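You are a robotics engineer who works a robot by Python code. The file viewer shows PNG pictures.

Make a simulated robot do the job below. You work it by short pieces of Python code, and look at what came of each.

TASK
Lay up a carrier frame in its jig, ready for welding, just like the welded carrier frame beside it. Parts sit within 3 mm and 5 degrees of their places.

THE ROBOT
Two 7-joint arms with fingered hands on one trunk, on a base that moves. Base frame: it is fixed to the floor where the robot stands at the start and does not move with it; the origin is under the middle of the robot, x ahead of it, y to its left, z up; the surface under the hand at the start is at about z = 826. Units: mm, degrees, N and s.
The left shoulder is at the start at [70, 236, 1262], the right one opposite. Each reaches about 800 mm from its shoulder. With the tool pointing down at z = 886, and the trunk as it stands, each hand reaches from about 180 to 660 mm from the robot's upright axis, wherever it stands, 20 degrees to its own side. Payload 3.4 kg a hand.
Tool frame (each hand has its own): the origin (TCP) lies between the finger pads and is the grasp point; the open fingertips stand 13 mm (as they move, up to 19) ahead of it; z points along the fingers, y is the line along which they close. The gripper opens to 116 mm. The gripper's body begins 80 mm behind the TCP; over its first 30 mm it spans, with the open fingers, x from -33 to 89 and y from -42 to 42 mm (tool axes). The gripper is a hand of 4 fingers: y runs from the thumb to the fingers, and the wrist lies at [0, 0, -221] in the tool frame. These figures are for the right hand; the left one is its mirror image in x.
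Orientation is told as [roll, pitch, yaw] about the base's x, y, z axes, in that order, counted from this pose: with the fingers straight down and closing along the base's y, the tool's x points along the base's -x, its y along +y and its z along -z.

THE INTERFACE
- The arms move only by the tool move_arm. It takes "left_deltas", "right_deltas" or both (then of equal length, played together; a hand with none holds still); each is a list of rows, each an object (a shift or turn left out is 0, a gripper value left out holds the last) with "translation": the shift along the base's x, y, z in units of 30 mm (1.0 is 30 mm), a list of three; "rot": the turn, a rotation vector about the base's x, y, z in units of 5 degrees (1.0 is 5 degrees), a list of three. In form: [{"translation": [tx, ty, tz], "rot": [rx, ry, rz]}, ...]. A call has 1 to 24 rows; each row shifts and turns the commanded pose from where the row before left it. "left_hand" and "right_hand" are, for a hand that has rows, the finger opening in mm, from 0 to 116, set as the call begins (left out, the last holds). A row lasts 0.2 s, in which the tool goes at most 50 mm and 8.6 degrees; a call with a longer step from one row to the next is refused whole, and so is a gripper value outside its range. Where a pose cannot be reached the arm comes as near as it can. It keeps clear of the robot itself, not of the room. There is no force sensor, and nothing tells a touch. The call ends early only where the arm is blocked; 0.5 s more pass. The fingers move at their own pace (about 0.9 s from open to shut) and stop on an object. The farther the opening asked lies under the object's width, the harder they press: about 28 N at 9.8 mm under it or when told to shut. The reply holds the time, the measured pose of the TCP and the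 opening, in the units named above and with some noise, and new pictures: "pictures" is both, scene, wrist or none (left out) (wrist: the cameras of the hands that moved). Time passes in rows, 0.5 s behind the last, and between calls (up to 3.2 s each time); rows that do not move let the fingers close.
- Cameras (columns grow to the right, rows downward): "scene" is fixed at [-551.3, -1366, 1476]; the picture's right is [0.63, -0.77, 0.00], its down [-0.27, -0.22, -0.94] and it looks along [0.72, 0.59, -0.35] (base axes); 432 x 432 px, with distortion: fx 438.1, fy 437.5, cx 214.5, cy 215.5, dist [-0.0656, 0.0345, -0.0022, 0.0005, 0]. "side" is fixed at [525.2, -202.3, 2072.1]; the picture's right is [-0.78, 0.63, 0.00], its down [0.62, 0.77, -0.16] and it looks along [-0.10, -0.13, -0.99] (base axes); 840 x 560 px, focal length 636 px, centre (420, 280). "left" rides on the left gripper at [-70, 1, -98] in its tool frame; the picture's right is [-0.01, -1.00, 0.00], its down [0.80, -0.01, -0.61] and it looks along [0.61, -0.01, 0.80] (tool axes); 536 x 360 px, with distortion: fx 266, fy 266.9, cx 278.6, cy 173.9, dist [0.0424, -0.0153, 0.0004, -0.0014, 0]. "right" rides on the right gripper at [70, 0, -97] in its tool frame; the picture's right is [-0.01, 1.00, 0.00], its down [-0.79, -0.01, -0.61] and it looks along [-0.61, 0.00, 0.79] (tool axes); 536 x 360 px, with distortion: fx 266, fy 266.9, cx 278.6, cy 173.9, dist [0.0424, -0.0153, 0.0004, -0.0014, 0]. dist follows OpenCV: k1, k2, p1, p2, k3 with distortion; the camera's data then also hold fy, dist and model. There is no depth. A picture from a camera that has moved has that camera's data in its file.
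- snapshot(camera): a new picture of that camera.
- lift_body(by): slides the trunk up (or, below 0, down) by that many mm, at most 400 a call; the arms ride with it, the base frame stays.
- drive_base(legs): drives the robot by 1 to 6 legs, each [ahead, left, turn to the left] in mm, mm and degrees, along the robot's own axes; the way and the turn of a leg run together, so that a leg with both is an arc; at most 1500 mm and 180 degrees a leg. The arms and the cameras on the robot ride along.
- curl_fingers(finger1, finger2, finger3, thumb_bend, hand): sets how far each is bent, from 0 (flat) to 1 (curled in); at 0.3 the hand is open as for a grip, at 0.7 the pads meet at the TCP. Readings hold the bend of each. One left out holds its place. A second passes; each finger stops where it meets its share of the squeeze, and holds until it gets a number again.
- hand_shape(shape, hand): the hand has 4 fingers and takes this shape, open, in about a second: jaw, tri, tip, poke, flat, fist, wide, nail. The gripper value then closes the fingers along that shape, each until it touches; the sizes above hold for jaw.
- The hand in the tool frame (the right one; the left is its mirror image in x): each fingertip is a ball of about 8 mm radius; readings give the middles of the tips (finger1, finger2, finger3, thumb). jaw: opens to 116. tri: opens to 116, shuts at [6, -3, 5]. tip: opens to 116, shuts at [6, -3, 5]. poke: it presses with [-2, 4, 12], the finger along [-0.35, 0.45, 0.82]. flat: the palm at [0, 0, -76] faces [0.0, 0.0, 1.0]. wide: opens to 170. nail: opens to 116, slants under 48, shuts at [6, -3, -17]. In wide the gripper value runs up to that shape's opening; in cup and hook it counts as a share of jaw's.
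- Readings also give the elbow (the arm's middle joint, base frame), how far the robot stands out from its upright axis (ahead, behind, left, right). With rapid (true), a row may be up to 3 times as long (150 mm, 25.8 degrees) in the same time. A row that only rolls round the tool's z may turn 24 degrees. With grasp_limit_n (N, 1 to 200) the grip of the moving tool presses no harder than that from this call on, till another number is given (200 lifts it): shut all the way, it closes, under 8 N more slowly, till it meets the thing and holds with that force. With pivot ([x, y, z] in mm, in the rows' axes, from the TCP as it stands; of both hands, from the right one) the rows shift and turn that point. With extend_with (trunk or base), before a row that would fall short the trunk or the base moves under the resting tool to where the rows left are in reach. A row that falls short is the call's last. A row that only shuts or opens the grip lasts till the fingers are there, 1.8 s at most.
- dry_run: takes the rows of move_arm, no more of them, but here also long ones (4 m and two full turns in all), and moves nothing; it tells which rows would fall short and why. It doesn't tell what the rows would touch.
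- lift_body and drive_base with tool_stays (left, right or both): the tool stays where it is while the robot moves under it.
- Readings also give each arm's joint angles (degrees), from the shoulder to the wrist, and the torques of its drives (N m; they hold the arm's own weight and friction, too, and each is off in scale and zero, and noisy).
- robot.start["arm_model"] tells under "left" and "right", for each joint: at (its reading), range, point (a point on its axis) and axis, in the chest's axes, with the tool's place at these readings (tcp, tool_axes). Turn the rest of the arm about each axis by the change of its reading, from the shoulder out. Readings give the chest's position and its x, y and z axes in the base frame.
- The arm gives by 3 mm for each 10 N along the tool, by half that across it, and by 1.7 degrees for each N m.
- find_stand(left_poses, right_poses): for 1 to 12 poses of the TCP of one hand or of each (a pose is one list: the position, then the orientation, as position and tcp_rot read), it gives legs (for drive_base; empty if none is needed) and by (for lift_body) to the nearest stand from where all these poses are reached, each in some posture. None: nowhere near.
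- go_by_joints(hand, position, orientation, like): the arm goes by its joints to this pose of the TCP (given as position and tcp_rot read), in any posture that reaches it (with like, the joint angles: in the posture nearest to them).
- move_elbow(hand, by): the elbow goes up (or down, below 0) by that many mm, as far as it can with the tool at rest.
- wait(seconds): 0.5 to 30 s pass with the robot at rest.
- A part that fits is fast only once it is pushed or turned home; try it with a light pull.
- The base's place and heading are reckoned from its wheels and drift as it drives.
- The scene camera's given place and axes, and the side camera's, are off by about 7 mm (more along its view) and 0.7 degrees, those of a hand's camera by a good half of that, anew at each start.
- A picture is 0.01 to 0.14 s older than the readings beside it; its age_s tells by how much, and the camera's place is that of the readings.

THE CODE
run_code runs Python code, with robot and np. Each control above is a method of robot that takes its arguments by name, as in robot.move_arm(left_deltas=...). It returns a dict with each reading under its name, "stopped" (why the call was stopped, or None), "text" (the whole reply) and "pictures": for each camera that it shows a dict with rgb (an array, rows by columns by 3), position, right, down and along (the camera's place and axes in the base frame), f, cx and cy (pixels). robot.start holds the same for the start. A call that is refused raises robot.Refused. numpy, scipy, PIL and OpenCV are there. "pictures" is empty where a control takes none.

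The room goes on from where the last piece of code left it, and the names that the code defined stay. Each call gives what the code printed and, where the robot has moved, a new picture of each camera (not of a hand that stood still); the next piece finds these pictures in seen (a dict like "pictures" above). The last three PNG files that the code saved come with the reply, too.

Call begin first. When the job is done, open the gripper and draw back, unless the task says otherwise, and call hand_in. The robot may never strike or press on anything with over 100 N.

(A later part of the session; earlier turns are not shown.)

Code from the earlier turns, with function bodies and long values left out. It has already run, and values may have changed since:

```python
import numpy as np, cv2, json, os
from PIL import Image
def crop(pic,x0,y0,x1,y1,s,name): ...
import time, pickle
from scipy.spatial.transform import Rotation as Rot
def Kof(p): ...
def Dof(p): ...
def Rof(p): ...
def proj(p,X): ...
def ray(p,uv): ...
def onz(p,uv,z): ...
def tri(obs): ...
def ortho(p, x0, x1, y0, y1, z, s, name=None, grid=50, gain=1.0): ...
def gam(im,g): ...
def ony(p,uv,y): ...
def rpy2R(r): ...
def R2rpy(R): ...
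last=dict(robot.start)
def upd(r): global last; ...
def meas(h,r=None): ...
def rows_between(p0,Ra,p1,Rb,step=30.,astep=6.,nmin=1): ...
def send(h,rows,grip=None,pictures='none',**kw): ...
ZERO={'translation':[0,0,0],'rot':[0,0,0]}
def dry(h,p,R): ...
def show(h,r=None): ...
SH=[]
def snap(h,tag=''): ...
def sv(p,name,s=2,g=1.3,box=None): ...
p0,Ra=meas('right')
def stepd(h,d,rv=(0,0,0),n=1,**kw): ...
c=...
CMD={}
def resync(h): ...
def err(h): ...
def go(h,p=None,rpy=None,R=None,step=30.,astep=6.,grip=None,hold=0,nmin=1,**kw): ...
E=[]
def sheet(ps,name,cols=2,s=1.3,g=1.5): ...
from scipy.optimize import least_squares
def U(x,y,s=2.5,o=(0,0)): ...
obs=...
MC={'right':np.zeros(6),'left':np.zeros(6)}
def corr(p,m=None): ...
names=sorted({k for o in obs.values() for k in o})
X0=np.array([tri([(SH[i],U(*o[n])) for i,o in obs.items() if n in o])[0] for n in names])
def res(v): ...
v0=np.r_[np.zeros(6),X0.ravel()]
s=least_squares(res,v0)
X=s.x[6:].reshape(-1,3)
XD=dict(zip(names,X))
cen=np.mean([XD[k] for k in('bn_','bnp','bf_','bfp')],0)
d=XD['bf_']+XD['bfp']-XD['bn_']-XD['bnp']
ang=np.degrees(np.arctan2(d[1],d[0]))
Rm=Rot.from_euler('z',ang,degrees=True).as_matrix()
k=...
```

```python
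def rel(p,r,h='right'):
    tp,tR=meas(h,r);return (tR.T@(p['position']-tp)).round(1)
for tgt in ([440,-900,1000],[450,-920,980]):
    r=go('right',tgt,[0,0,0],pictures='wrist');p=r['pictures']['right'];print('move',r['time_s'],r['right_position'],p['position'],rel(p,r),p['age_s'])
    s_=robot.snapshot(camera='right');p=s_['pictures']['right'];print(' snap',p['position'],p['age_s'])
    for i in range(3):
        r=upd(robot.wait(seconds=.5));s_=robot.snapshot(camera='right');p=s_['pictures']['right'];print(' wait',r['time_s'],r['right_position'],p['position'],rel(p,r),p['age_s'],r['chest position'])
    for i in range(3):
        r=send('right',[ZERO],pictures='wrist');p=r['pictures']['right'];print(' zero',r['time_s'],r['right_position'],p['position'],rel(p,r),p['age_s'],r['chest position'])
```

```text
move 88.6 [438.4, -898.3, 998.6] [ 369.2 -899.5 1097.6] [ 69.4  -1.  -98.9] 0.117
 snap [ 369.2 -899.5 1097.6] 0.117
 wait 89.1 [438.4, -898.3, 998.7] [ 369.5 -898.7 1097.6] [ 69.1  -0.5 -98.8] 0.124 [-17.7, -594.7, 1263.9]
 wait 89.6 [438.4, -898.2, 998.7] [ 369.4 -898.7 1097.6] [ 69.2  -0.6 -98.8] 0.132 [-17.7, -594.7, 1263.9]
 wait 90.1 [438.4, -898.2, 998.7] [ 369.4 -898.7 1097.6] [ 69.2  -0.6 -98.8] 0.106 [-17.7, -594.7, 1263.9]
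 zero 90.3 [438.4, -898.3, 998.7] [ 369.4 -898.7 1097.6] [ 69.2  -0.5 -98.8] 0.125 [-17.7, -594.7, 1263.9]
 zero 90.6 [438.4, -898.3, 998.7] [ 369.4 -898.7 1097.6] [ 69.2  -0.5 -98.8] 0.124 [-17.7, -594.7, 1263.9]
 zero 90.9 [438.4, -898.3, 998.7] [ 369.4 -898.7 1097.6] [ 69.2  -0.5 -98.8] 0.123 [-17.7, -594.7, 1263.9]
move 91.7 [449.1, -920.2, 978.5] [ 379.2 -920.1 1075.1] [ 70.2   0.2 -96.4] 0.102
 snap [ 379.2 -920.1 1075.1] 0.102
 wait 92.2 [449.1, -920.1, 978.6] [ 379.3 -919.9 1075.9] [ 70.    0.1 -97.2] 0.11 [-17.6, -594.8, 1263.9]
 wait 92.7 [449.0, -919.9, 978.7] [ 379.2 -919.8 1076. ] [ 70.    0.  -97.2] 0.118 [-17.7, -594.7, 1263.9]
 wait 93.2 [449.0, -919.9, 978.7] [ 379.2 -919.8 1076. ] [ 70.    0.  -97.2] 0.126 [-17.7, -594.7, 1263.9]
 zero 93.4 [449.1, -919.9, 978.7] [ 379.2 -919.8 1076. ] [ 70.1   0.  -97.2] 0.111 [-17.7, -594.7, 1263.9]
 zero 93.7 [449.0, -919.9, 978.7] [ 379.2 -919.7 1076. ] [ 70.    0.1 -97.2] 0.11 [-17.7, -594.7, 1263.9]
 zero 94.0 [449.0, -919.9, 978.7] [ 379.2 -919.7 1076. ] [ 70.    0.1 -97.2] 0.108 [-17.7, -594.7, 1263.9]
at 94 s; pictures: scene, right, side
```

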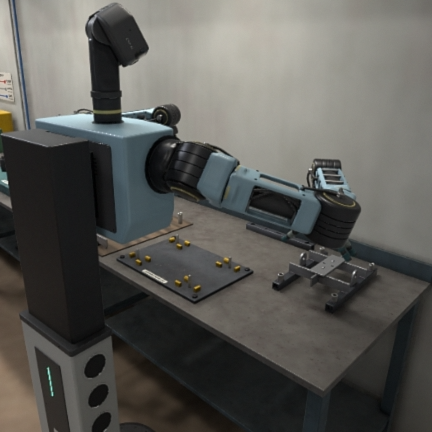

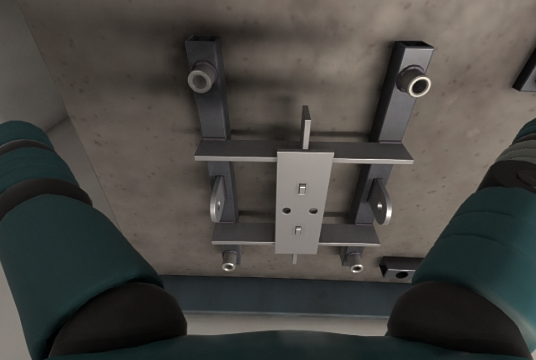

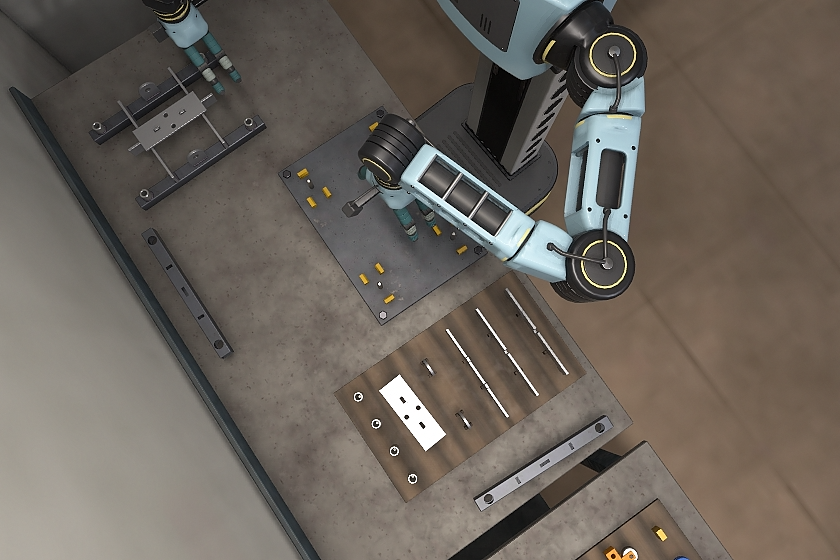

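```python
from scipy import ndimage as ndi
def circ(cx,cy,r,n=32): 
    a=np.arange(n)*2*np.pi/n;return np.c_[cx+r*np.cos(a),cy+r*np.sin(a)]
def rect(cx,cy,a,b): return np.array([[cx-a/2,cy-b/2],[cx+a/2,cy-b/2],[cx+a/2,cy+b/2],[cx-a/2,cy+b/2]],float)
I3=np.eye(3); XZ=np.array([[1,0,0],[0,0,-1.],[0,1,0]])  # profile (x,z), extruded along -y
def Rz(a): return Rot.from_euler('z',a,degrees=True).as_matrix()
def prism(outer,w0,w1,holes=(),R=I3,t=(0,0,0),tag='',fit=True,hb=False): return dict(o=np.asarray(outer,float),h=list(holes),w0=w0,w1=w1,R=R,t=np.array(t,float),tag=tag,fit=fit,hb=hb)
def xf(prs,R,t,**kw): return [dict(p,R=R@p['R'],t=R@p['t']+np.asarray(t,float),**kw) for p in prs]
def segs(prs,info=False):
    A=[];B=[];N1=[];N2=[];SM=[];ID=[]
    for k,p in enumerate(prs):
        for j,poly in enumerate([p['o']]+p['h']):
            n=len(poly);nx=np.roll(poly,-1,0)
            a0=np.c_[poly,np.full(n,p['w0'])];a1=np.c_[poly,np.full(n,p['w1'])];b0=np.c_[nx,np.full(n,p['w0'])];b1=np.c_[nx,np.full(n,p['w1'])]
            if j==0: a=np.vstack([a1,a0,a0]);b=np.vstack([b1,b0,a1])
            elif p['hb']: a=np.vstack([a1,a0]);b=np.vstack([b1,b0])
            else: a=a1;b=b1
            A.append(a@p['R'].T+p['t']);B.append(b@p['R'].T+p['t'])
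            if info:
                e=nx-poly;nn=np.c_[e[:,1],-e[:,0],np.zeros(n)];nn/=np.linalg.norm(nn,axis=1,keepdims=True)+1e-12
                pn=np.roll(nn,1,0);sm=np.zeros(len(a),bool);n1=np.zeros((len(a),3));n2=n1.copy()
                if j==0: sm[2*n:]=(nn*pn).sum(1)>0.85;n1[2*n:]=nn@p['R'].T;n2[2*n:]=pn@p['R'].T
                N1.append(n1);N2.append(n2);SM.append(sm);ID.append(np.c_[np.full(len(a),k),np.full(len(a),j),np.arange(len(a))//n])
    if info: return [np.concatenate(x) for x in(A,B,N1,N2,SM,ID)]
    return np.concatenate(A),np.concatenate(B)
def inside(prs,X):
    out=np.zeros(len(X),bool)
    for p in prs:
        L=(X-p['t'])@p['R'];lo=p['o'].min(0);hi=p['o'].max(0);e=0.05
        m=(L[:,2]>p['w0']+e)&(L[:,2]<p['w1']-e)&(L[:,0]>lo[0]+e)&(L[:,0]<hi[0]-e)&(L[:,1]>lo[1]+e)&(L[:,1]<hi[1]-e)
        if not m.any(): continue
        s=min(10.,1500/(hi-lo).max());ms=np.zeros((int((hi[1]-lo[1])*s)+2,int((hi[0]-lo[0])*s)+2),np.uint8)
        cv2.fillPoly(ms,[np.round((p['o']-lo)*s).astype(np.int32)],1)
        for h in p['h']: cv2.fillPoly(ms,[np.round((h-lo)*s).astype(np.int32)],0)
        ms=cv2.erode(ms,np.ones((3,3),np.uint8))
        ij=np.round((L[m,:2]-lo)*s).astype(int);out[np.where(m)[0][ms[ij[:,1],ij[:,0]]>0]]=True
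    return out
STEPS=np.r_[np.arange(0.6,12,0.8),np.arange(12,170,2.5)]
def samples(cam,prs,ds=2.0,allp=False):
    A,B,N1,N2,SM,ID=segs(prs,True);c=cam['position']
    v=c-A;keep=~SM|(((N1*v).sum(1)*(N2*v).sum(1))<0)
    if not allp: keep&=np.array([p['fit'] for p in prs])[ID[:,0]]
    a=proj(cam,A);b=proj(cam,B);L=np.linalg.norm(a-b,axis=1)
    dist=np.linalg.norm(v,axis=1);L=np.where((a[:,0]<-5e3)|(b[:,0]<-5e3),np.linalg.norm(A-B,axis=1)*cam['f']/dist,L)
    J=[];T=[]
    for j in np.where(keep)[0]:
        n=int(min(L[j],700)/ds)
        if n<1:
            if (j*0.618)%1<L[j]/ds: J.append([j]);T.append([.5])
            continue
        J.append([j]*n);T.append((np.arange(n)+.5)/n)
    if not J: return np.zeros(0,int),np.zeros(0),np.zeros((0,2)),np.zeros((0,2)),ID[:0]
    J=np.concatenate(J).astype(int);T=np.concatenate(T);X=A[J]+(B[J]-A[J])*T[:,None]
    uv=proj(cam,X);H,W=cam['rgb'].shape[:2];m=(uv[:,0]>3)&(uv[:,0]<W-4)&(uv[:,1]>3)&(uv[:,1]<H-4)
    J,T,X,uv=J[m],T[m],X[m],uv[m]
    d=c-X;dl=np.linalg.norm(d,axis=1,keepdims=True);d/=dl
    Q=X[:,None]+d[:,None]*np.minimum(STEPS[None,:,None],dl[:,None])
    m=~inside(prs,Q.reshape(-1,3)).reshape(len(X),len(STEPS)).any(1)
    J,T,X,uv=J[m],T[m],X[m],uv[m]
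    e=B[J]-A[J];e/=np.linalg.norm(e,axis=1,keepdims=True)+1e-9
    tg=proj(cam,X+e*.2)-uv;tg/=np.linalg.norm(tg,axis=1,keepdims=True)+1e-9
    return J,T,uv,np.c_[-tg[:,1],tg[:,0]],ID[J]
def handmask(p):
    if 'mask' in p: return p['mask']
    im=cv2.GaussianBlur(p['rgb'],(0,0),1.2).astype(float)+4
    m=((im[...,1]/im[...,0]>1.2)&(im[...,1]>im[...,2]*0.94))|((im[...,1]/im[...,0]>1.035)&(im[...,1]/im[...,2]>1.035))
    m=ndi.binary_opening(m,iterations=2);m=ndi.binary_dilation(m,iterations=4)
    return m
def search(p,uv,nr,rad,thr=2.0):
    im=(p['rgb']/255.).astype(np.float32)**0.6*255
    ss=np.arange(-rad-1.5,rad+1.51,.25);tg=np.c_[nr[:,1],-nr[:,0]];pr=0
    for k in(-1,0,1):
        Q=(uv[:,None]+nr[:,None]*ss[None,:,None]+tg[:,None]*k).astype(np.float32)
        pr=pr+cv2.remap(im,Q[...,0],Q[...,1],cv2.INTER_CUBIC,borderMode=cv2.BORDER_REPLICATE)/3
    g=np.sqrt((ndi.gaussian_filter1d(pr,1.6,axis=1,order=1,mode='nearest')**2).mean(2))*4
    pk=(g[:,1:-1]>=g[:,:-2])&(g[:,1:-1]>g[:,2:])&(np.abs(ss[1:-1])<=rad)
    sc=np.where(pk,np.minimum(g[:,1:-1],25)**.7*np.exp(-.5*(ss[1:-1]/(rad*.6))**2),0)
    i=sc.argmax(1)+1;r=np.arange(len(uv));a,b,c=g[r,i-1],g[r,i],g[r,i+1]
    off=ss[i]+.25*np.clip(.5*(a-c)/(a-2*b+c-1e-9),-1,1)
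    w=np.where((sc.max(1)>0)&(b>thr),np.minimum(b/10,1),0)
    if p.get('hand') in('left','right'):
        w=w*~handmask(p)[np.round(uv[:,1]).astype(int),np.round(uv[:,0]).astype(int)]
    return uv+nr*off[:,None],w
def efit(build,v0,rads=(5,3,2,1.5,1.5),prior=None,ds=2.0,verbose=True,sel=None):
    # build(v) -> list of (cam, prisms)
    v=np.array(v0,float)
    for rad in rads:
        D=[]
        for k,(cam,prs) in enumerate(build(v)):
            J,T,uv,nr,ID=samples(cam,prs,ds)
            if len(J)==0: D.append(None);continue
            tgt,w=search(cam,uv,nr,rad)
            if sel is not None: w=w*sel(k,prs,ID,uv)
            m=w>0;D.append((J[m],T[m],tgt[m],nr[m],np.sqrt(w[m])))
        def f(v):
            out=[];cache={}
            for (cam,prs),d in zip(build(v),D):
                if d is None: continue
                if id(prs) not in cache: cache[id(prs)]=segs(prs)
                A,B=cache[id(prs)];J,T,tgt,nr,w=d
                r=((proj(cam,A[J]+(B[J]-A[J])*T[:,None])-tgt)*nr).sum(1)
                c=max(.3,rad*.2);out.append(np.sign(r)*c*np.sqrt(np.log1p((r/c)**2))*w)
            if prior is not None: out.append(prior(v))
            return np.concatenate(out)
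        s=least_squares(f,v,method='lm',max_nfev=8*(len(v)+1),diff_step=None,x_scale=1.0);v=s.x
    sd=np.sqrt(np.diag(np.linalg.pinv(s.jac.T@s.jac)))*np.sqrt(np.mean(s.fun**2))*3
    if verbose: print('n',[0 if d is None else len(d[0]) for d in D],'rms %.3f'%np.sqrt(np.mean(s.fun**2)))
    return v,sd
def overlay(cam,prs,name=None,s=3,box=None,g=1.5,col=(255,0,0),ds=1.0):
    H,W=cam['rgb'].shape[:2];x0,y0,x1,y1=box or (0,0,W,H)
    x0=max(0,int(x0));y0=max(0,int(y0));x1=min(W,int(x1));y1=min(H,int(y1))
    im=cv2.resize(gam(cam['rgb'],g)[y0:y1,x0:x1],None,fx=s,fy=s,interpolation=cv2.INTER_CUBIC)
    if prs:
        J,T,uv,nr,ID=samples(cam,prs,ds,True)
        for q,i in zip((uv-[x0,y0]+.5)*s-.5,ID[:,0]): cv2.circle(im,(int(round(q[0]*8)),int(round(q[1]*8))),5,col if prs[i]['fit'] else (0,255,0),-1,cv2.LINE_AA,3)
    if name: Image.fromarray(im).save(name)
    return im
DM=dict(RL=300,RW=25,RH=25,HS=250,HR=9,WS=120,SA=7.5,SB=14,LA=22,LB=8,GA=175,WL=200,WH=30,WT=5,TW=12,TH=10,NW=7,ND=15,SL=200,SH=30,PS=60,PW=10,PH=9,DL=144,DW=50,DT=5,DA=13,DB=7.5,DHS=28,DHR=4.5,LW=36,LH=42,LT=6,LHR=5,LTW=20,LTH=12,BR=8,BI=5,BZ=44,BL=44)
def rail(d): return [prism(rect(0,0,d['RL'],d['RW']),0,d['RH'],[circ(s*d['HS']/2,0,d['HR']) for s in(-1,1)]+[rect(s*d['WS']/2,0,d['SA'],d['SB']) for s in(-1,1)]+[rect(0,0,d['LA'],d['LB'])],tag='rail')]
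def web(d):  # origin: middle of the lower edge
    L=d['WL']/2;g=d['GA']/2;t=d['TW']/2;h=d['TH'];n=d['NW']/2;H=d['WH']
    return [prism([(-L,0),(-g-t,0),(-g-t,-h),(-g+t,-h),(-g+t,0),(g-t,0),(g-t,-h),(g+t,-h),(g+t,0),(L,0),(L,H),(n,H),(n,H-d['ND']),(-n,H-d['ND']),(-n,H),(-L,H)],-d['WT']/2,d['WT']/2,R=XZ,tag='web')]
def spine(d): # origin: middle of the top edge
    L=d['SL']/2;g=d['WS']/2;n=d['NW']/2;H=d['SH'];k=d['ND'];s=d['PS']/2;t=d['PW']/2;h=d['PH']
    return [prism([(-L,-H),(-g-n,-H),(-g-n,-k),(-g+n,-k),(-g+n,-H),(g-n,-H),(g-n,-k),(g+n,-k),(g+n,-H),(L,-H),(L,0),(s+t,0),(s+t,h),(s-t,h),(s-t,0),(-s+t,0),(-s+t,h),(-s-t,h),(-s-t,0),(-L,0)],-d['WT']/2,d['WT']/2,R=XZ,tag='spine')]
def deck(d): return [prism(rect(0,0,d['DL'],d['DW']),0,d['DT'],[rect(s*d['PS']/2,0,d['DA'],d['DB']) for s in(-1,1)]+[circ(0,s*d['DHS']/2,d['DHR']) for s in(-1,1)],tag='deck')]
def lug(d): # origin: middle of the shoulder
    r=d['LW']/2;c=d['LH']-r;a=np.linspace(0,np.pi,17);t=d['LTW']/2;h=d['LTH']
    return [prism([(-r,0),(-t,0),(-t,-h),(t,-h),(t,0),(r,0)]+list(zip(r*np.cos(a),c+r*np.sin(a))),-d['LT']/2,d['LT']/2,[circ(0,d.get('LHZ',c),d['LHR'],24)],R=XZ,tag='lug',hb=True)]
def bush(d): return [prism(circ(0,0,d['BR']),-d['BL'],0,[circ(0,0,d['BI'])],tag='bush')] # origin: top
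def frame(d):
    o=[];H=d['RH'];Z=Rz(90)
    for s in(-1,1):
        o+=xf(rail(d),I3,(0,s*d['GA']/2,0))+xf(web(d),Z,(s*d['WS']/2,0,H))+xf(lug(d),I3,(0,s*d['GA']/2,H))
        for k in(-1,1): o+=xf(bush(d),I3,(k*d['HS']/2,s*d['GA']/2,d['BZ']))
    return o+xf(spine(d),I3,(0,0,H+d['WH']))+xf(deck(d),I3,(0,0,H+d['WH']))
def P6(v): return Rot.from_euler('xyz',v[3:6],degrees=True).as_matrix(),np.array(v[:3],float)
def camd(p,dv): # camera moved by dv (base axes), turned about its own centre
    q=dict(p);R=Rof(p)@Rot.from_rotvec(dv[3:6],degrees=True).as_matrix().T
    q['position']=p['position']+dv[:3];q['right'],q['down'],q['along']=R;return q
MC['right']=np.zeros(6)
for p in SH: p['mask']=handmask(p)
wide=np.mean([p['mask'] for p in SH],0)>.5
poly=np.array([(0,118),(25,118),(56,147),(96,198),(168,280),(190,325),(290,326),(385,325),(386,298),(410,275),(465,190),(490,158),(535,115),(535,359),(0,359)])
WIDE_R=np.zeros((360,536),np.uint8);cv2.fillPoly(WIDE_R,[poly],1);WIDE_R=ndi.binary_dilation(WIDE_R>0,iterations=3)
for p in SH: p['mask']=WIDE_R
m0=np.array([579.8,-903.2,820,0,0,-2.45])
t=time.time()
prs=xf(frame(DM),*P6(m0))
def b1(v): return [(camd(SH[2],v),prs)]
v,sd=efit(b1,np.zeros(6),rads=(8,6,4,3,2));print(v.round(2),sd.round(2),time.time()-t)
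overlay(camd(SH[2],v),prs,'a.png',4,(120,0,420,330))
def b1(v): return [(camd(SH[9],v),prs)]
v,sd=efit(b1,np.zeros(6),rads=(8,6,4,3,2));print(v.round(2),sd.round(2),time.time()-t)
overlay(camd(SH[9],v),prs,'b.png',4,(130,10,440,290));None
```

```text
n [2165] rms 0.363
[-4.61  0.47 -0.97  0.22 -0.27 -0.35] [0.37 0.32 0.14 0.07 0.08 0.03] 2.5379738807678223
n [1559] rms 0.338
[-1.78 -1.24  1.65 -0.02 -0.11 -0.35] [0.2  0.3  0.3  0.07 0.06 0.04] 5.768968105316162
at 94 s; pictures: a.png, b.png
```

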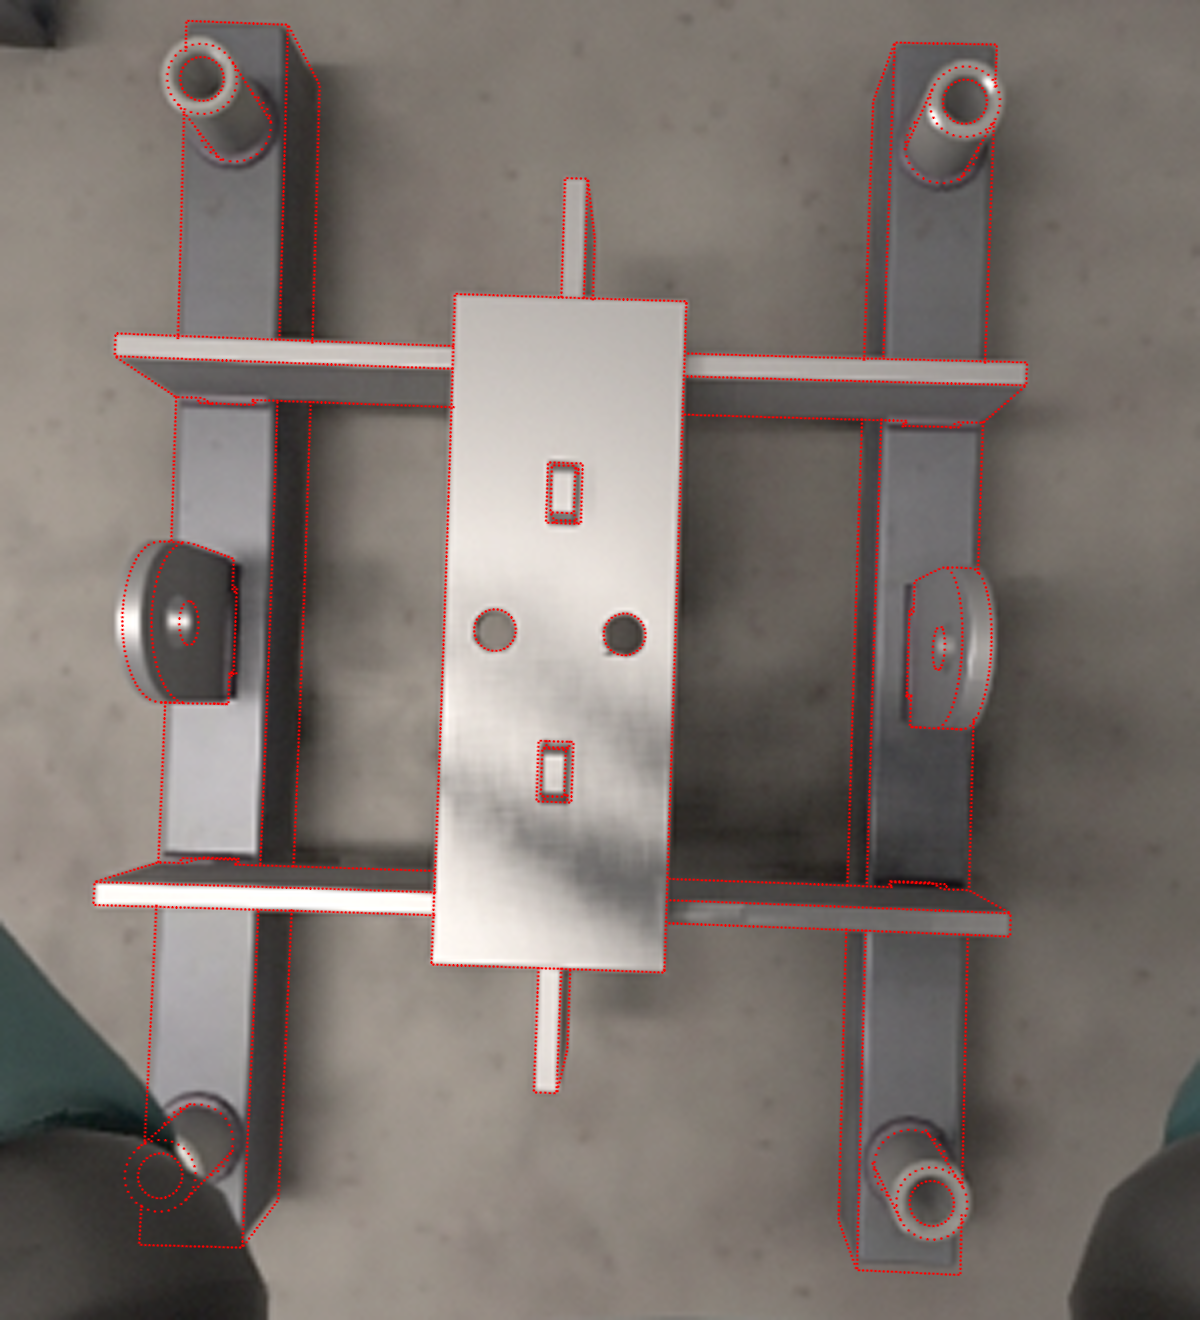

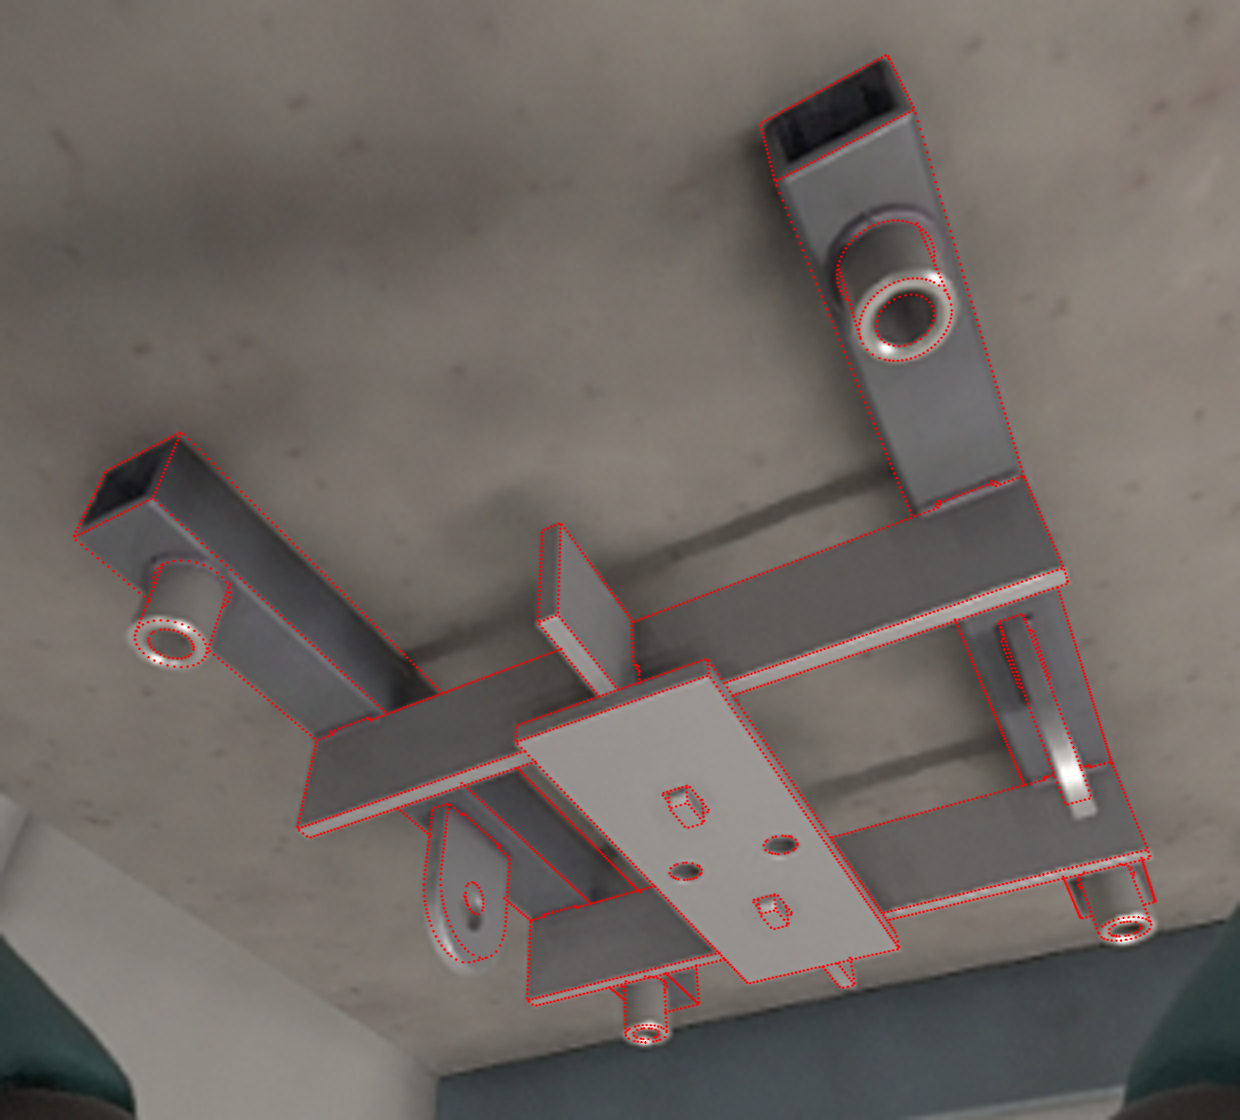

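```python
DM.update(LH=46,LHZ=28,BR=8.3)
V=[]
def fitviews(idx,V0,rads):
    prs=xf(frame(DM),*P6(m0));out=[]
    for i,v0 in zip(idx,V0):
        v,sd=efit(lambda v:[(camd(SH[i],v),prs)],v0,rads=rads,verbose=False);out.append(v)
    return out
V=fitviews(range(10),[np.zeros(6)]*10,(8,6,4,3,2))
keys=['RL','RW','RH','WS','GA','WL','WH','WT','SL','SH','PS','PH','DL','DW','DT','DHS','DHR','LW','LH','LT','LHR','LHZ','BR','BI','BZ']
for it in range(2):
    cams=[camd(SH[i],V[i]) for i in range(10)]
    def b2(v):
        prs=xf(frame(dict(DM,**dict(zip(keys,v)))),*P6(m0));return [(c,prs) for c in cams]
    v,sd=efit(b2,[DM[k] for k in keys],rads=(2.5,1.5),ds=3);DM.update(zip(keys,v))
    V=fitviews(range(10),V,(2,1.5))
print({k:(round(a,2),round(b,2)) for k,a,b in zip(keys,v,sd)})
print(np.round(V,2))
```

```text
n [1230, 1380, 1430, 1225, 1325, 1354, 467, 1207, 973, 1019] rms 0.263
n [1233, 1380, 1425, 1222, 1333, 1368, 465, 1207, 960, 1029] rms 0.248
{'RL': (np.float64(299.27), np.float64(0.12)), 'RW': (np.float64(23.73), np.float64(0.04)), 'RH': (np.float64(24.28), np.float64(0.05)), 'WS': (np.float64(120.12), np.float64(0.04)), 'GA': (np.float64(175.21), np.float64(0.03)), 'WL': (np.float64(200.17), np.float64(0.14)), 'WH': (np.float64(30.6), np.float64(0.06)), 'WT': (np.float64(4.93), np.float64(0.04)), 'SL': (np.float64(200.4), np.float64(0.26)), 'SH': (np.float64(29.77), np.float64(0.15)), 'PS': (np.float64(59.87), np.float64(0.25)), 'PH': (np.float64(7.66), np.float64(0.22)), 'DL': (np.float64(144.03), np.float64(0.11)), 'DW': (np.float64(50.14), np.float64(0.06)), 'DT': (np.float64(5.18), np.float64(0.07)), 'DHS': (np.float64(27.97), np.float64(0.25)), 'DHR': (np.float64(4.28), np.float64(0.09)), 'LW': (np.float64(35.96), np.float64(0.14)), 'LH': (np.float64(46.45),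 np.float64(0.11)), 'LT': (np.float64(4.96), np.float64(0.08)), 'LHR': (np.float64(5.87), np.float64(0.13)), 'LHZ': (np.float64(28.85), np.float64(0.21)), 'BR': (np.float64(8.96), np.float64(0.04)), 'BI': (np.float64(5.43), np.float64(0.06)), 'BZ': (np.float64(43.87), np.float64(0.06))}
[[ 0.88 -0.95  0.85 -0.07 -0.07 -0.34]
 [-0.37  0.73  0.85  0.29  0.01 -0.38]
 [-2.25  0.54 -0.23  0.18  0.28 -0.37]
 [-2.07  0.92  0.68 -0.01  0.19 -0.28]
 [-1.88 -0.24  1.26 -0.1   0.18 -0.4 ]
 [-0.62 -2.19  0.76 -0.11 -0.04 -0.39]
 [-5.66 -0.25  3.49 -0.19 -1.7  -0.33]
 [ 0.62  0.46  0.27  0.3  -0.08 -0.42]
 [ 0.34 -2.49  0.82  0.03 -0.13 -0.41]
 [-0.82 -0.89  1.02 -0.12 -0.05 -0.45]]
at 94 s; pictures: none, as the robot has not moved
```

```python
DM.update(RL=300,RW=24.4,RH=24.7,WS=120,GA=175,WL=200,WH=30.3,WT=5,SL=200,SH=30,PS=60,PH=8,DL=144,DW=50,DT=5,DHS=28,DHR=4.3,LW=36,LH=46.5,LT=5,LHR=6,LHZ=28.7,BR=9,BI=5.5,BZ=44,HR=10)
V[6]=np.array([-2,1,.8,0,0,-.35]);V=fitviews(range(10),V,(2,1.5,1.5));print(np.round(V,2))
AM=robot.start['arm_model']
def fk(h,q,chest,chestR):
    m=AM[h];R=np.eye(3);t=np.zeros(3)
    for a,pt,ax,qi in zip(m['at'],m['point'],m['axis'],q):
        ax=np.array(ax)/np.linalg.norm(ax);Rj=Rot.from_rotvec(ax*np.radians(qi-a)).as_matrix();pt=np.array(pt)
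        t=t+R@(pt-Rj@pt);R=R@Rj
    C=np.array(chestR).T;u,s,vt=np.linalg.svd(C@R@np.array(m['tool_axes']).T)
    return np.array(chest)+C@(R@np.array(m['tcp'])+t),u@vt
TRUE=[camd(SH[i],V[i]) for i in range(10)]
idx=[0,1,2,3,4,5,7,8,9]
CAMR=np.mean([Rof(SH[i])@SH[i]['tR'] for i in range(10)],0);u,s_,vt=np.linalg.svd(CAMR);CAMR=u@vt;CAMP=np.mean([SH[i]['tR'].T@(SH[i]['position']-SH[i]['tp']) for i in range(10)],0)
def viatcp(p,tp,tR):
    q=dict(p);q['position']=tp+tR@CAMP;q['right'],q['down'],q['along']=CAMR@tR.T;return q
for nm,src in (('cam',[SH[i] for i in range(10)]),('tcp',[viatcp(p,p['tp'],p['tR']) for p in SH[:10]]),('fk',[viatcp(p,*fk('right',p['q'],p['chest'],p['chestR'])) for p in SH[:10]])):
  for fs in (0,1):
    def f(v):
        Rw=Rot.from_rotvec(v[9:12],degrees=True).as_matrix();out=[]
        for i in idx:
            c=corr(src[i],v[:6]);T=TRUE[i]
            tp=Rw@(T['position']-m0[:3])*(1+v[12]*fs/100)+m0[:3]+v[6:9];TR=Rof(T)@Rw.T
            out.append(np.r_[tp-c['position'],Rot.from_matrix(TR.T@Rof(c)).as_rotvec(degrees=True)*4])
        return np.r_[np.concatenate(out),v[12]*1e-3]
    s=least_squares(f,np.zeros(13));rr=s.fun[:-1].reshape(-1,6)/[1,1,1,4,4,4]
    print(nm,s.x.round(2),'sd',rr.std(0).round(2))
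    if nm=='cam' and fs==0: print(rr.round(2))
```

```text
[[ 1.06 -0.71  0.55 -0.09 -0.1  -0.38]
 [-0.29  0.37  1.1   0.32  0.03 -0.36]
 [-2.69  0.58 -0.56  0.19  0.17 -0.37]
 [-1.77  0.56  0.3   0.09  0.26 -0.27]
 [-1.48 -0.47  1.42 -0.05  0.27 -0.41]
 [ 0.07 -1.95  1.31 -0.12  0.15 -0.42]
 [-2.55  3.46  1.45 -0.7   0.14 -0.32]
 [ 0.59  0.86  0.64  0.2  -0.08 -0.45]
 [ 0.29 -2.28  0.25  0.01 -0.26 -0.44]
 [-0.79 -0.95  1.11 -0.1  -0.06 -0.45]]
cam [-1.3   1.99 -0.77  0.2   0.15 -0.06  0.42  0.6   1.07 -0.04 -0.03  0.26
  0.  ] sd [0.5  0.69 0.45 0.04 0.06 0.05]
[[ 0.36  0.44 -0.28 -0.06  0.07  0.02]
 [-0.5  -0.11  0.46  0.08  0.09  0.04]
 [-0.33  0.03 -0.25 -0.   -0.05 -0.05]
 [ 0.24  0.18  0.05 -0.07  0.04  0.09]
 [ 0.11  0.78  0.78  0.02  0.05 -0.02]
 [ 0.83 -0.78  0.21  0.04  0.07 -0.01]
 [-0.12  0.69 -0.08  0.03  0.06 -0.05]
 [ 0.33 -1.49 -0.88 -0.01 -0.09 -0.02]
 [-0.92  0.26  0.01  0.    0.06 -0.04]]
cam [-1.29  2.09  0.12  0.2   0.14 -0.05  0.18  0.58  1.38 -0.04 -0.03  0.27
 -0.38] sd [0.52 0.67 0.43 0.04 0.06 0.05]
tcp [-0.67  2.35 -1.2   0.2   0.24 -0.24 -0.04  1.57  1.6  -0.01 -0.04  0.07
  0.  ] sd [0.6  0.64 0.6  0.05 0.08 0.06]
tcp [-0.67  2.23 -2.33  0.2   0.25 -0.25  0.26  1.59  1.21 -0.01 -0.04  0.05
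  0.48] sd [0.58 0.67 0.58 0.05 0.08 0.06]
fk [-1.11  1.86 -0.95  0.22  0.23 -0.2  -2.21  2.46  3.11 -0.06 -0.23  0.1
  0.  ] sd [0.76 0.48 0.6  0.06 0.07 0.03]
fk [-1.09  2.15  1.78  0.22  0.21 -0.17 -2.95  2.4   4.06 -0.07 -0.23  0.13
 -1.17] sd [0.69 0.52 0.59 0.06 0.07 0.03]
at 94 s; pictures: none, as the robot has not moved
```

```python
MC['right']=np.array([-1.1,2.1,-0.8,0.2,0.17,-0.1])
m1=m0+np.array([.4,.6,1.1,0,0,.26])
prs=xf(frame(DM),*P6(m1))
go('right',[470,-910,960],[0,0,0])
base=CMD['right'][0].copy();EX=[]
ref=np.array([520,-905,875.])
for d in [(0,0,0),(1,0,0),(2,0,0),(3,0,0),(2,0,0),(1,0,0),(0,0,0),(0,1,0),(0,2,0),(0,1,0),(0,0,0),(0,0,2),(0,0,4),(0,0,2),(0,0,0),(0,0,30),(0,0,0),(30,0,20),(0,0,0),(0,-30,20),(0,0,0)]:
    go('right',base+d);p=snap('right','test');p['mask']=WIDE_R;p['cmd']=[CMD['right'][0].copy(),CMD['right'][1].copy()]
    c=corr(p);v,sd=efit(lambda v:[(camd(c,v),prs)],np.zeros(6),rads=(4,2,1.5),verbose=False,prior=lambda v:np.r_[v[:3]/3,v[3:]/.2]*.7)
    T=camd(c,v);Xc=Rof(T)@(ref-T['position'])
    def e(q): 
        q=corr(q);return Rof(q).T@Xc+q['position']-ref
    row=np.r_[e(viatcp(p,*p['cmd'])),e(p),e(viatcp(p,p['tp'],p['tR'])),e(viatcp(p,*fk('right',p['q'],p['chest'],p['chestR'])))];EX.append(row)
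    print(d,row.round(1).reshape(4,3).tolist(),p['chest'])
print('cmd, cam, tcp, fk',np.mean(EX,0).round(2),np.std(EX,0).round(2))
```

```text
(0, 0, 0) [[0.7, -0.6, 2.1], [-0.3, -0.3, -0.3], [-0.5, 1.5, 0.1], [-2.7, 2.5, 1.9]] [-17.6, -594.7, 1263.9]
(1, 0, 0) [[0.4, -0.3, 1.9], [0.8, -0.0, 0.3], [-0.7, 1.0, 0.7], [-2.1, 2.6, 2.4]] [-17.6, -594.7, 1263.9]
(2, 0, 0) [[0.8, -0.7, 1.6], [0.8, -0.0, 0.3], [-0.7, 0.9, 0.6], [-2.9, 2.4, 1.8]] [-17.6, -594.7, 1263.9]
(3, 0, 0) [[0.8, -0.3, 1.4], [-0.6, 0.2, 0.5], [-1.0, 0.2, 0.2], [-2.8, 2.1, 2.4]] [-17.6, -594.6, 1263.9]
(2, 0, 0) [[0.7, -0.5, 1.5], [0.8, -0.1, 0.4], [-0.6, 0.4, 0.7], [-2.5, 2.7, 2.5]] [-17.6, -594.6, 1263.9]
(1, 0, 0) [[0.6, -0.9, 1.3], [0.7, -0.8, 0.6], [-1.5, 0.9, 1.0], [-2.1, 2.8, 2.7]] [-17.6, -594.7, 1263.9]
(0, 0, 0) [[0.6, 0.0, 1.0], [-1.0, 0.7, -0.1], [-0.0, 2.1, -0.1], [-2.5, 2.3, 2.2]] [-17.6, -594.6, 1263.9]
(0, 1, 0) [[0.9, -1.2, 1.8], [0.0, 0.2, -0.9], [-0.4, 1.1, 0.2], [-2.5, 2.6, 2.5]] [-17.6, -594.7, 1263.9]
(0, 2, 0) [[1.3, -0.7, 1.3], [0.0, 0.2, -0.9], [-1.2, 1.5, -0.3], [-2.6, 2.4, 2.1]] [-17.6, -594.6, 1263.9]
(0, 1, 0) [[1.3, -1.7, 1.3], [-0.1, 0.1, -0.8], [-1.2, 1.5, -0.2], [-2.8, 1.3, 2.2]] [-17.6, -594.6, 1263.9]
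(0, 0, 0) [[1.1, -1.2, 0.7], [0.6, -0.9, 0.6], [-0.7, 2.5, 0.4], [-2.1, 2.5, 3.1]] [-17.6, -594.6, 1263.9]
(0, 0, 2) [[0.5, -1.7, 0.2], [-0.1, -0.6, 0.3], [-0.0, 1.6, -0.1], [-2.4, 2.7, 2.4]] [-17.6, -594.6, 1263.9]
(0, 0, 4) [[0.8, -1.4, 0.9], [0.8, -0.2, 0.6], [-1.6, 1.1, -0.2], [-2.8, 2.2, 2.0]] [-17.6, -594.7, 1263.9]
(0, 0, 2) [[1.1, -1.1, 0.6], [-0.3, 0.7, 0.5], [-1.1, 1.6, -0.3], [-2.6, 2.8, 2.4]] [-17.6, -594.6, 1263.9]
(0, 0, 0) [[0.7, -1.5, 1.4], [-0.7, -0.5, -0.3], [-0.6, 1.0, -0.1], [-2.6, 3.0, 1.9]] [-17.6, -594.6, 1263.9]
(0, 0, 30) [[0.7, 0.1, 0.7], [-0.2, 0.1, 0.5], [-1.2, 0.9, -0.7], [-2.1, 2.0, 2.5]] [-17.6, -594.6, 1263.9]
(0, 0, 0) [[0.6, -1.1, 1.2], [0.8, -0.0, -0.8], [-0.9, 0.9, -0.2], [-2.7, 3.1, 2.0]] [-17.5, -594.7, 1263.9]
(30, 0, 20) [[-0.3, -0.8, -0.4], [-0.6, 0.9, -0.1], [-1.4, 1.2, 0.7], [-2.8, 2.5, 2.5]] [-17.3, -594.5, 1263.9]
(0, 0, 0) [[0.7, -0.6, 1.5], [-0.7, -0.5, -0.0], [0.2, 2.3, -0.1], [-3.1, 2.4, 1.8]] [-17.6, -594.7, 1263.9]
(0, -30, 20) [[1.2, -1.1, 1.7], [-0.4, -0.1, 0.5], [-0.7, 1.2, 0.6], [-2.7, 1.9, 2.1]] [-17.6, -594.8, 1263.9]
(0, 0, 0) [[1.0, -0.8, 1.8], [0.0, 1.4, 0.4], [-1.0, 2.6, -1.5], [-2.1, 2.5, 2.7]] [-17.5, -594.6, 1263.9]
cmd, cam, tcp, fk [ 0.77 -0.86  1.21  0.02  0.01  0.06 -0.79  1.34  0.08 -2.55  2.45  2.29] [0.34 0.49 0.58 0.6  0.54 0.52 0.48 0.61 0.55 0.3  0.38 0.32]
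at 119 s; pictures: scene, right, side
```

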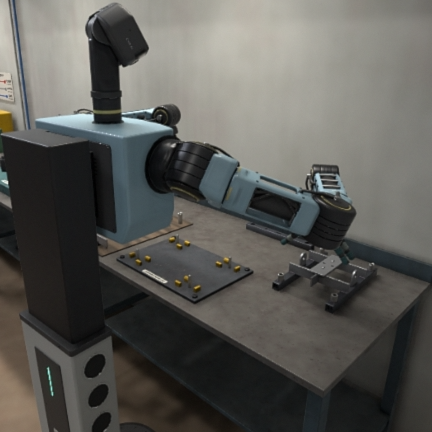

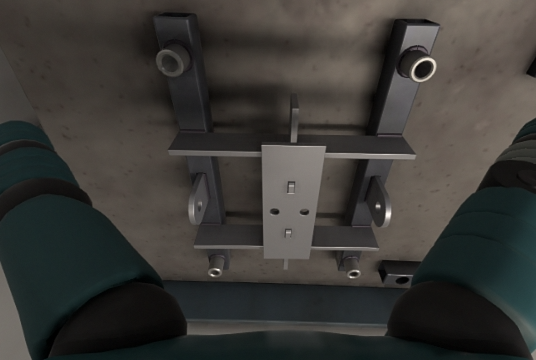

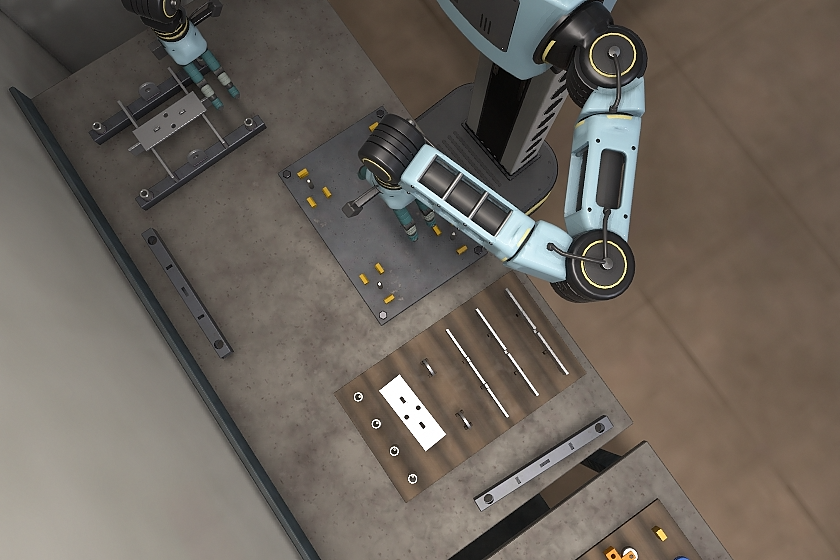

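```python
CMD['right'][0]+=np.array([-1.5,2.0,-1.0])
go('right',[420,-850,1020],[0,0,0])
ps=[]
for shp,ws in (('jaw',(60,25,5)),('tri',(60,30,18,5)),('tip',(60,18,5)),('nail',(18,))):
    upd(robot.hand_shape(shape=shp,hand='right'))
    for w in ws:
        r=send('right',[ZERO]*5,grip=w);print(shp,w,r['right_grip_width'],r['right_bend'],r['right_fingertips'])
        if (shp,w) in(('jaw',25),('jaw',5),('tri',18),('tri',5),('tip',18),('nail',18)): ps.append(snap('right',shp))
sheet(ps,'a.png')
upd(robot.hand_shape(shape='wide',hand='right'));None
```

```text
jaw 60 59.5 [0.49, 0.49, 0.49, 0.49] [[18.7, 37.2, 3.6], [-19.3, 37.9, 4.1], [-18.9, -38.5, 4.2], [19.2, -37.5, 5.1]]
jaw 25 25.2 [0.62, 0.62, 0.62, 0.61] [[19.0, 19.9, 3.9], [-19.2, 20.4, 3.9], [-18.9, -19.4, 3.4], [19.4, -19.4, 4.1]]
jaw 5 5.1 [0.69, 0.68, 0.68, 0.68] [[18.5, 10.4, 4.9], [-19.4, 11.1, 4.8], [-19.0, -11.8, 5.1], [18.2, -10.4, 4.4]]
tri 60 59.6 [0.5, 0.5, 0.5, 0.5] [[19.3, 37.9, 4.5], [-19.0, 38.3, 5.2], [-19.9, -37.7, 4.6], [18.7, -37.8, 5.3]]
tri 30 30.9 [0.6, 0.6, 0.59, 0.59] [[18.7, 23.2, 4.6], [-18.9, 23.4, 4.7], [-19.8, -24.1, 4.8], [19.1, -22.7, 4.7]]
tri 18 18.7 [0.64, 0.64, 0.64, 0.63] [[19.1, 16.3, 3.7], [-18.7, 17.2, 4.6], [-19.7, -16.9, 4.1], [18.6, -17.0, 4.1]]
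tri 5 5.2 [0.68, 0.68, 0.69, 0.68] [[18.7, 10.8, 4.1], [-19.5, 11.0, 3.8], [-19.2, -10.4, 3.9], [19.0, -9.9, 5.0]]
tip 60 60.0 [0.49, 0.5, 0.49, 0.49] [[19.5, 38.3, 5.2], [-19.2, 38.7, 4.8], [-19.3, -38.5, 4.8], [19.5, -38.7, 4.9]]
tip 18 17.4 [0.64, 0.64, 0.64, 0.64] [[19.6, 16.6, 4.9], [-19.0, 16.7, 4.7], [-19.1, -16.2, 4.0], [19.0, -16.6, 4.8]]
tip 5 4.3 [0.69, 0.68, 0.68, 0.69] [[19.2, 10.3, 5.0], [-18.9, 11.2, 4.9], [-19.7, -10.9, 4.4], [18.9, -9.5, 4.6]]
nail 18 17.7 [0.7, 0.7, 0.69, 0.48] [[18.7, 16.3, -17.1], [-19.1, 16.6, -17.5], [-19.1, -17.3, -17.5], [19.8, -17.1, -17.0]]
at 150 s; pictures: scene, right, side, a.png
```

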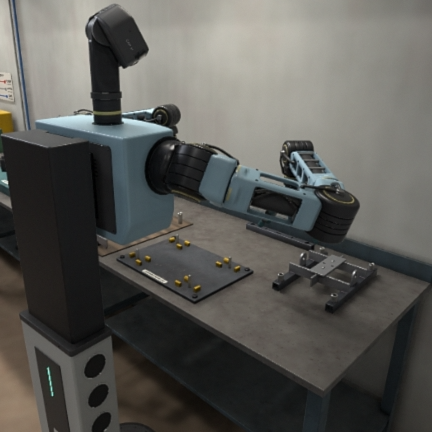

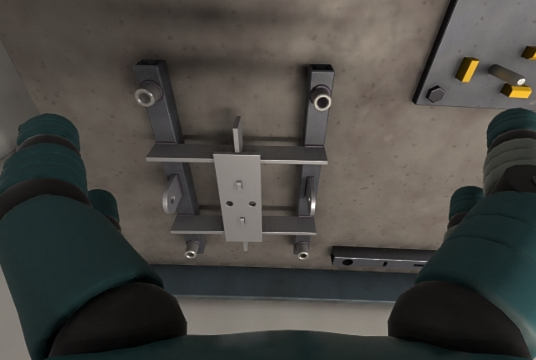

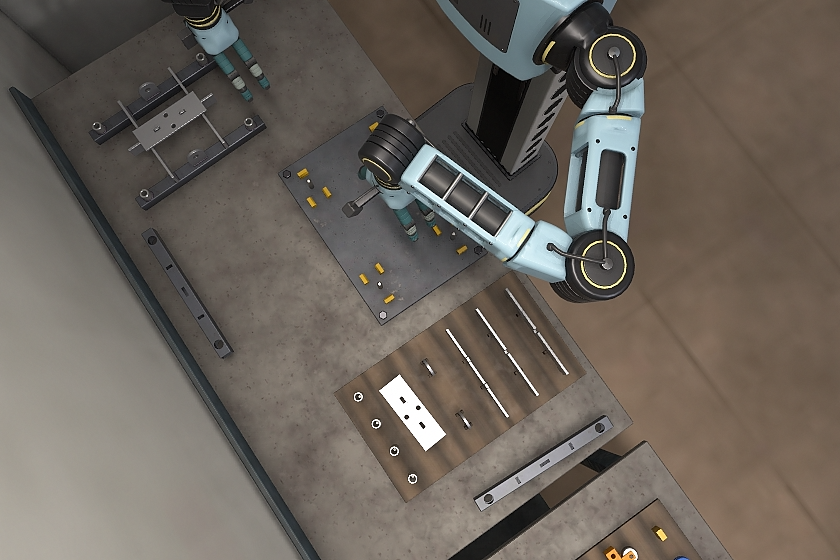

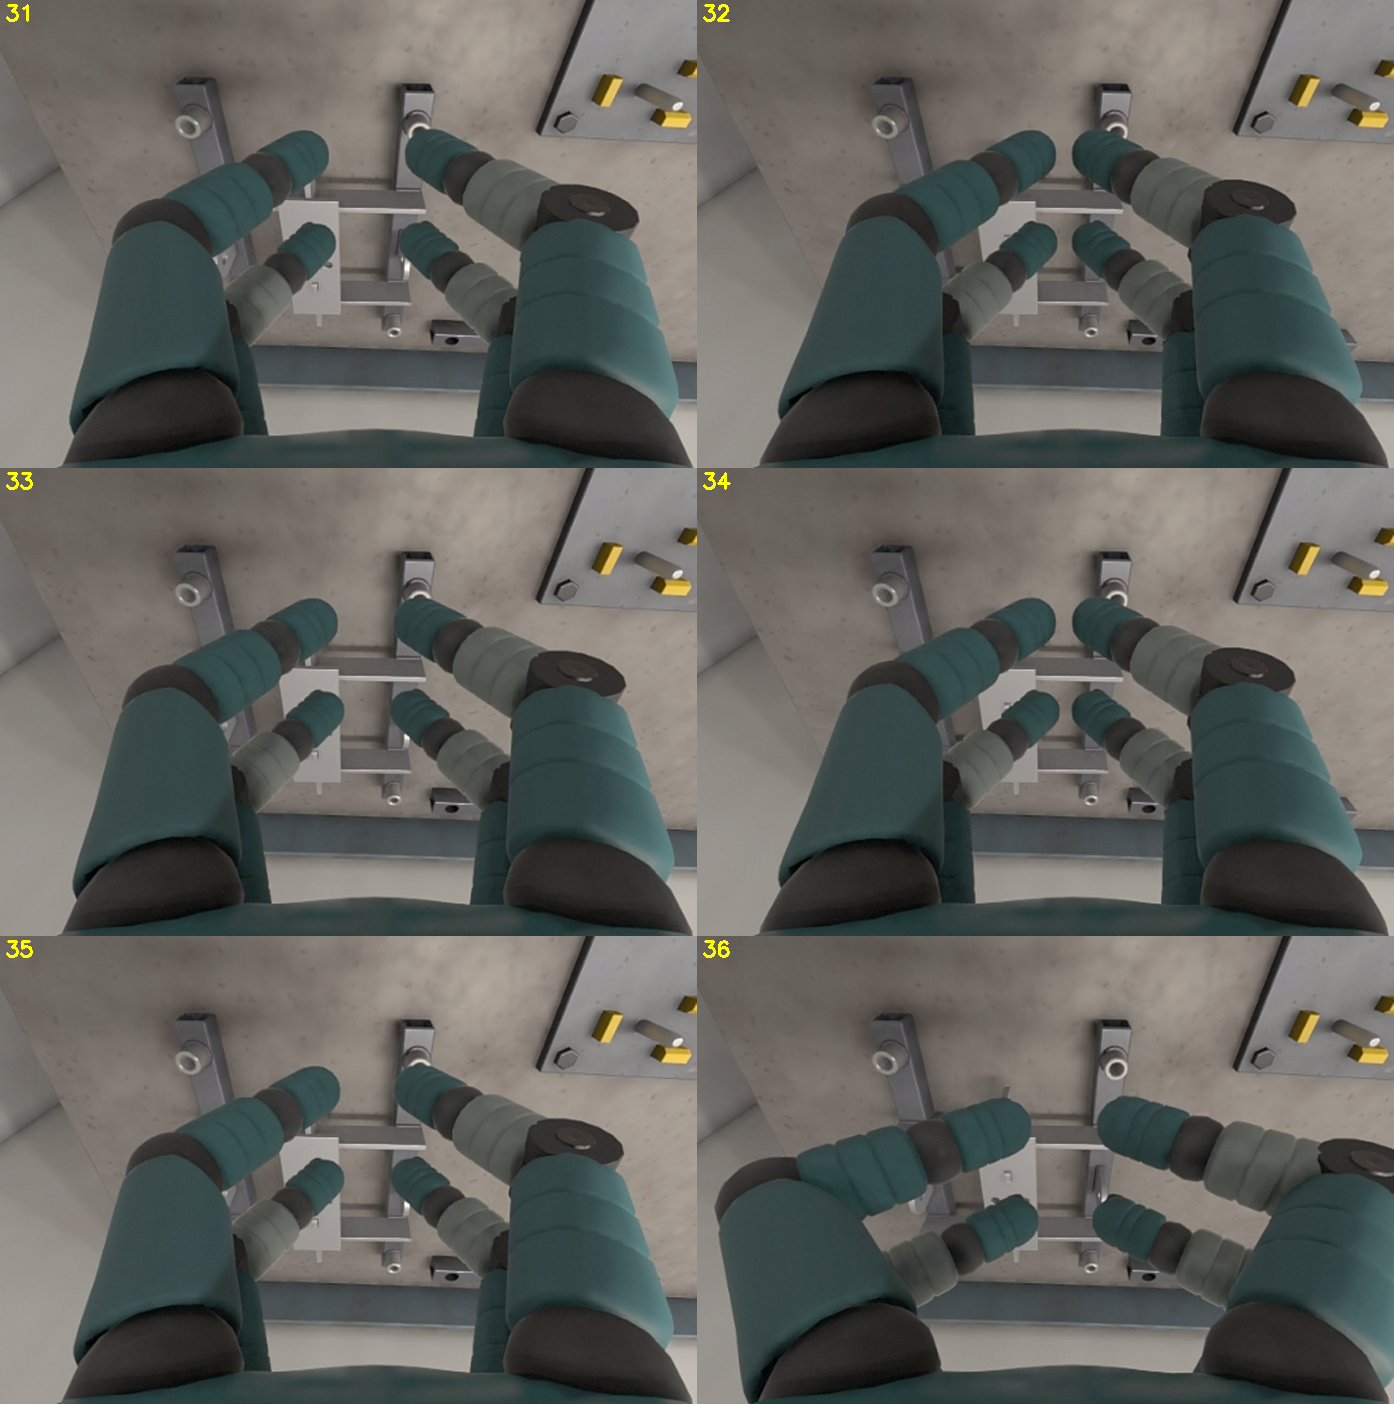

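```python
upd(robot.hand_shape(shape='wide',hand='left'))
go('right',[400,-900,1040],[0,0,0])
resync('left')
JL=[];E=[]
for p,o in [([370,-520,990],[0,-30,0]),([420,-520,950],[0,0,0]),([360,-450,950],[0,0,90]),([370,-560,960],[0,-10,-90]),([370,-520,980],[0,-10,-40]),([330,-450,930],[0,-20,-130]),([370,-420,930],[0,-37,0])]:
    t=dry('left',p,rpy2R(o));print(t[:200].split('\n')[0])
    if not t.startswith('every'): continue
    go('left',p,o);a=snap('left','jig');JL.append(a);E.append(np.r_[err('left')]);print(a['i'],E[-1].round(1),last['left_joint angles'])
print(np.mean(E,0).round(2))
sv(JL[0],'a.png',2.5,1.3);sv(JL[-1],'b.png',2.5,1.3);sheet(JL[1:-1],'c.png',g=1.3)
```

```text
every row is in reach
37 [-1.4 -1.   0.   0.2 -0.1  0.3] [74.8, 36.8, -95.1, 135.3, -138.5, 93.8, 8.9]
every row is in reach
38 [-1.9 -1.  -0.7 -0.1 -0.   0.1] [73.3, 31.0, -86.6, 101.6, -105.2, 87.5, -19.4]
every row is in reach
39 [-2.2  0.5 -0.6  0.   0.  -0.2] [65.0, 48.9, -80.8, 121.6, -109.0, 90.0, 71.3]
every row is in reach
40 [-2.9 -0.7 -1.6 -0.1  0.2  0.1] [78.0, 34.1, -93.1, 113.3, -101.3, 74.9, -100.1]
every row is in reach
41 [-1.9 -0.9 -1.2 -0.1  0.1 -0.1] [77.3, 41.6, -89.9, 123.6, -109.4, 80.8, -47.2]
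every row is in reach
42 [-2.2 -1.4 -1.7 -0.1 -0.1  0.1] [72.9, 57.6, -94.1, 117.8, -87.6, 71.0, -162.7]
every row is in reach
43 [-2.2  0.7 -0.7  0.2 -0.1  0.1] [81.2, 58.4, -121.4, 141.2, -163.5, 75.1, 12.1]
[-2.1  -0.54 -0.93 -0.   -0.    0.06]
at 182 s; pictures: scene, right, left, side, a.png, b.png, c.png
```

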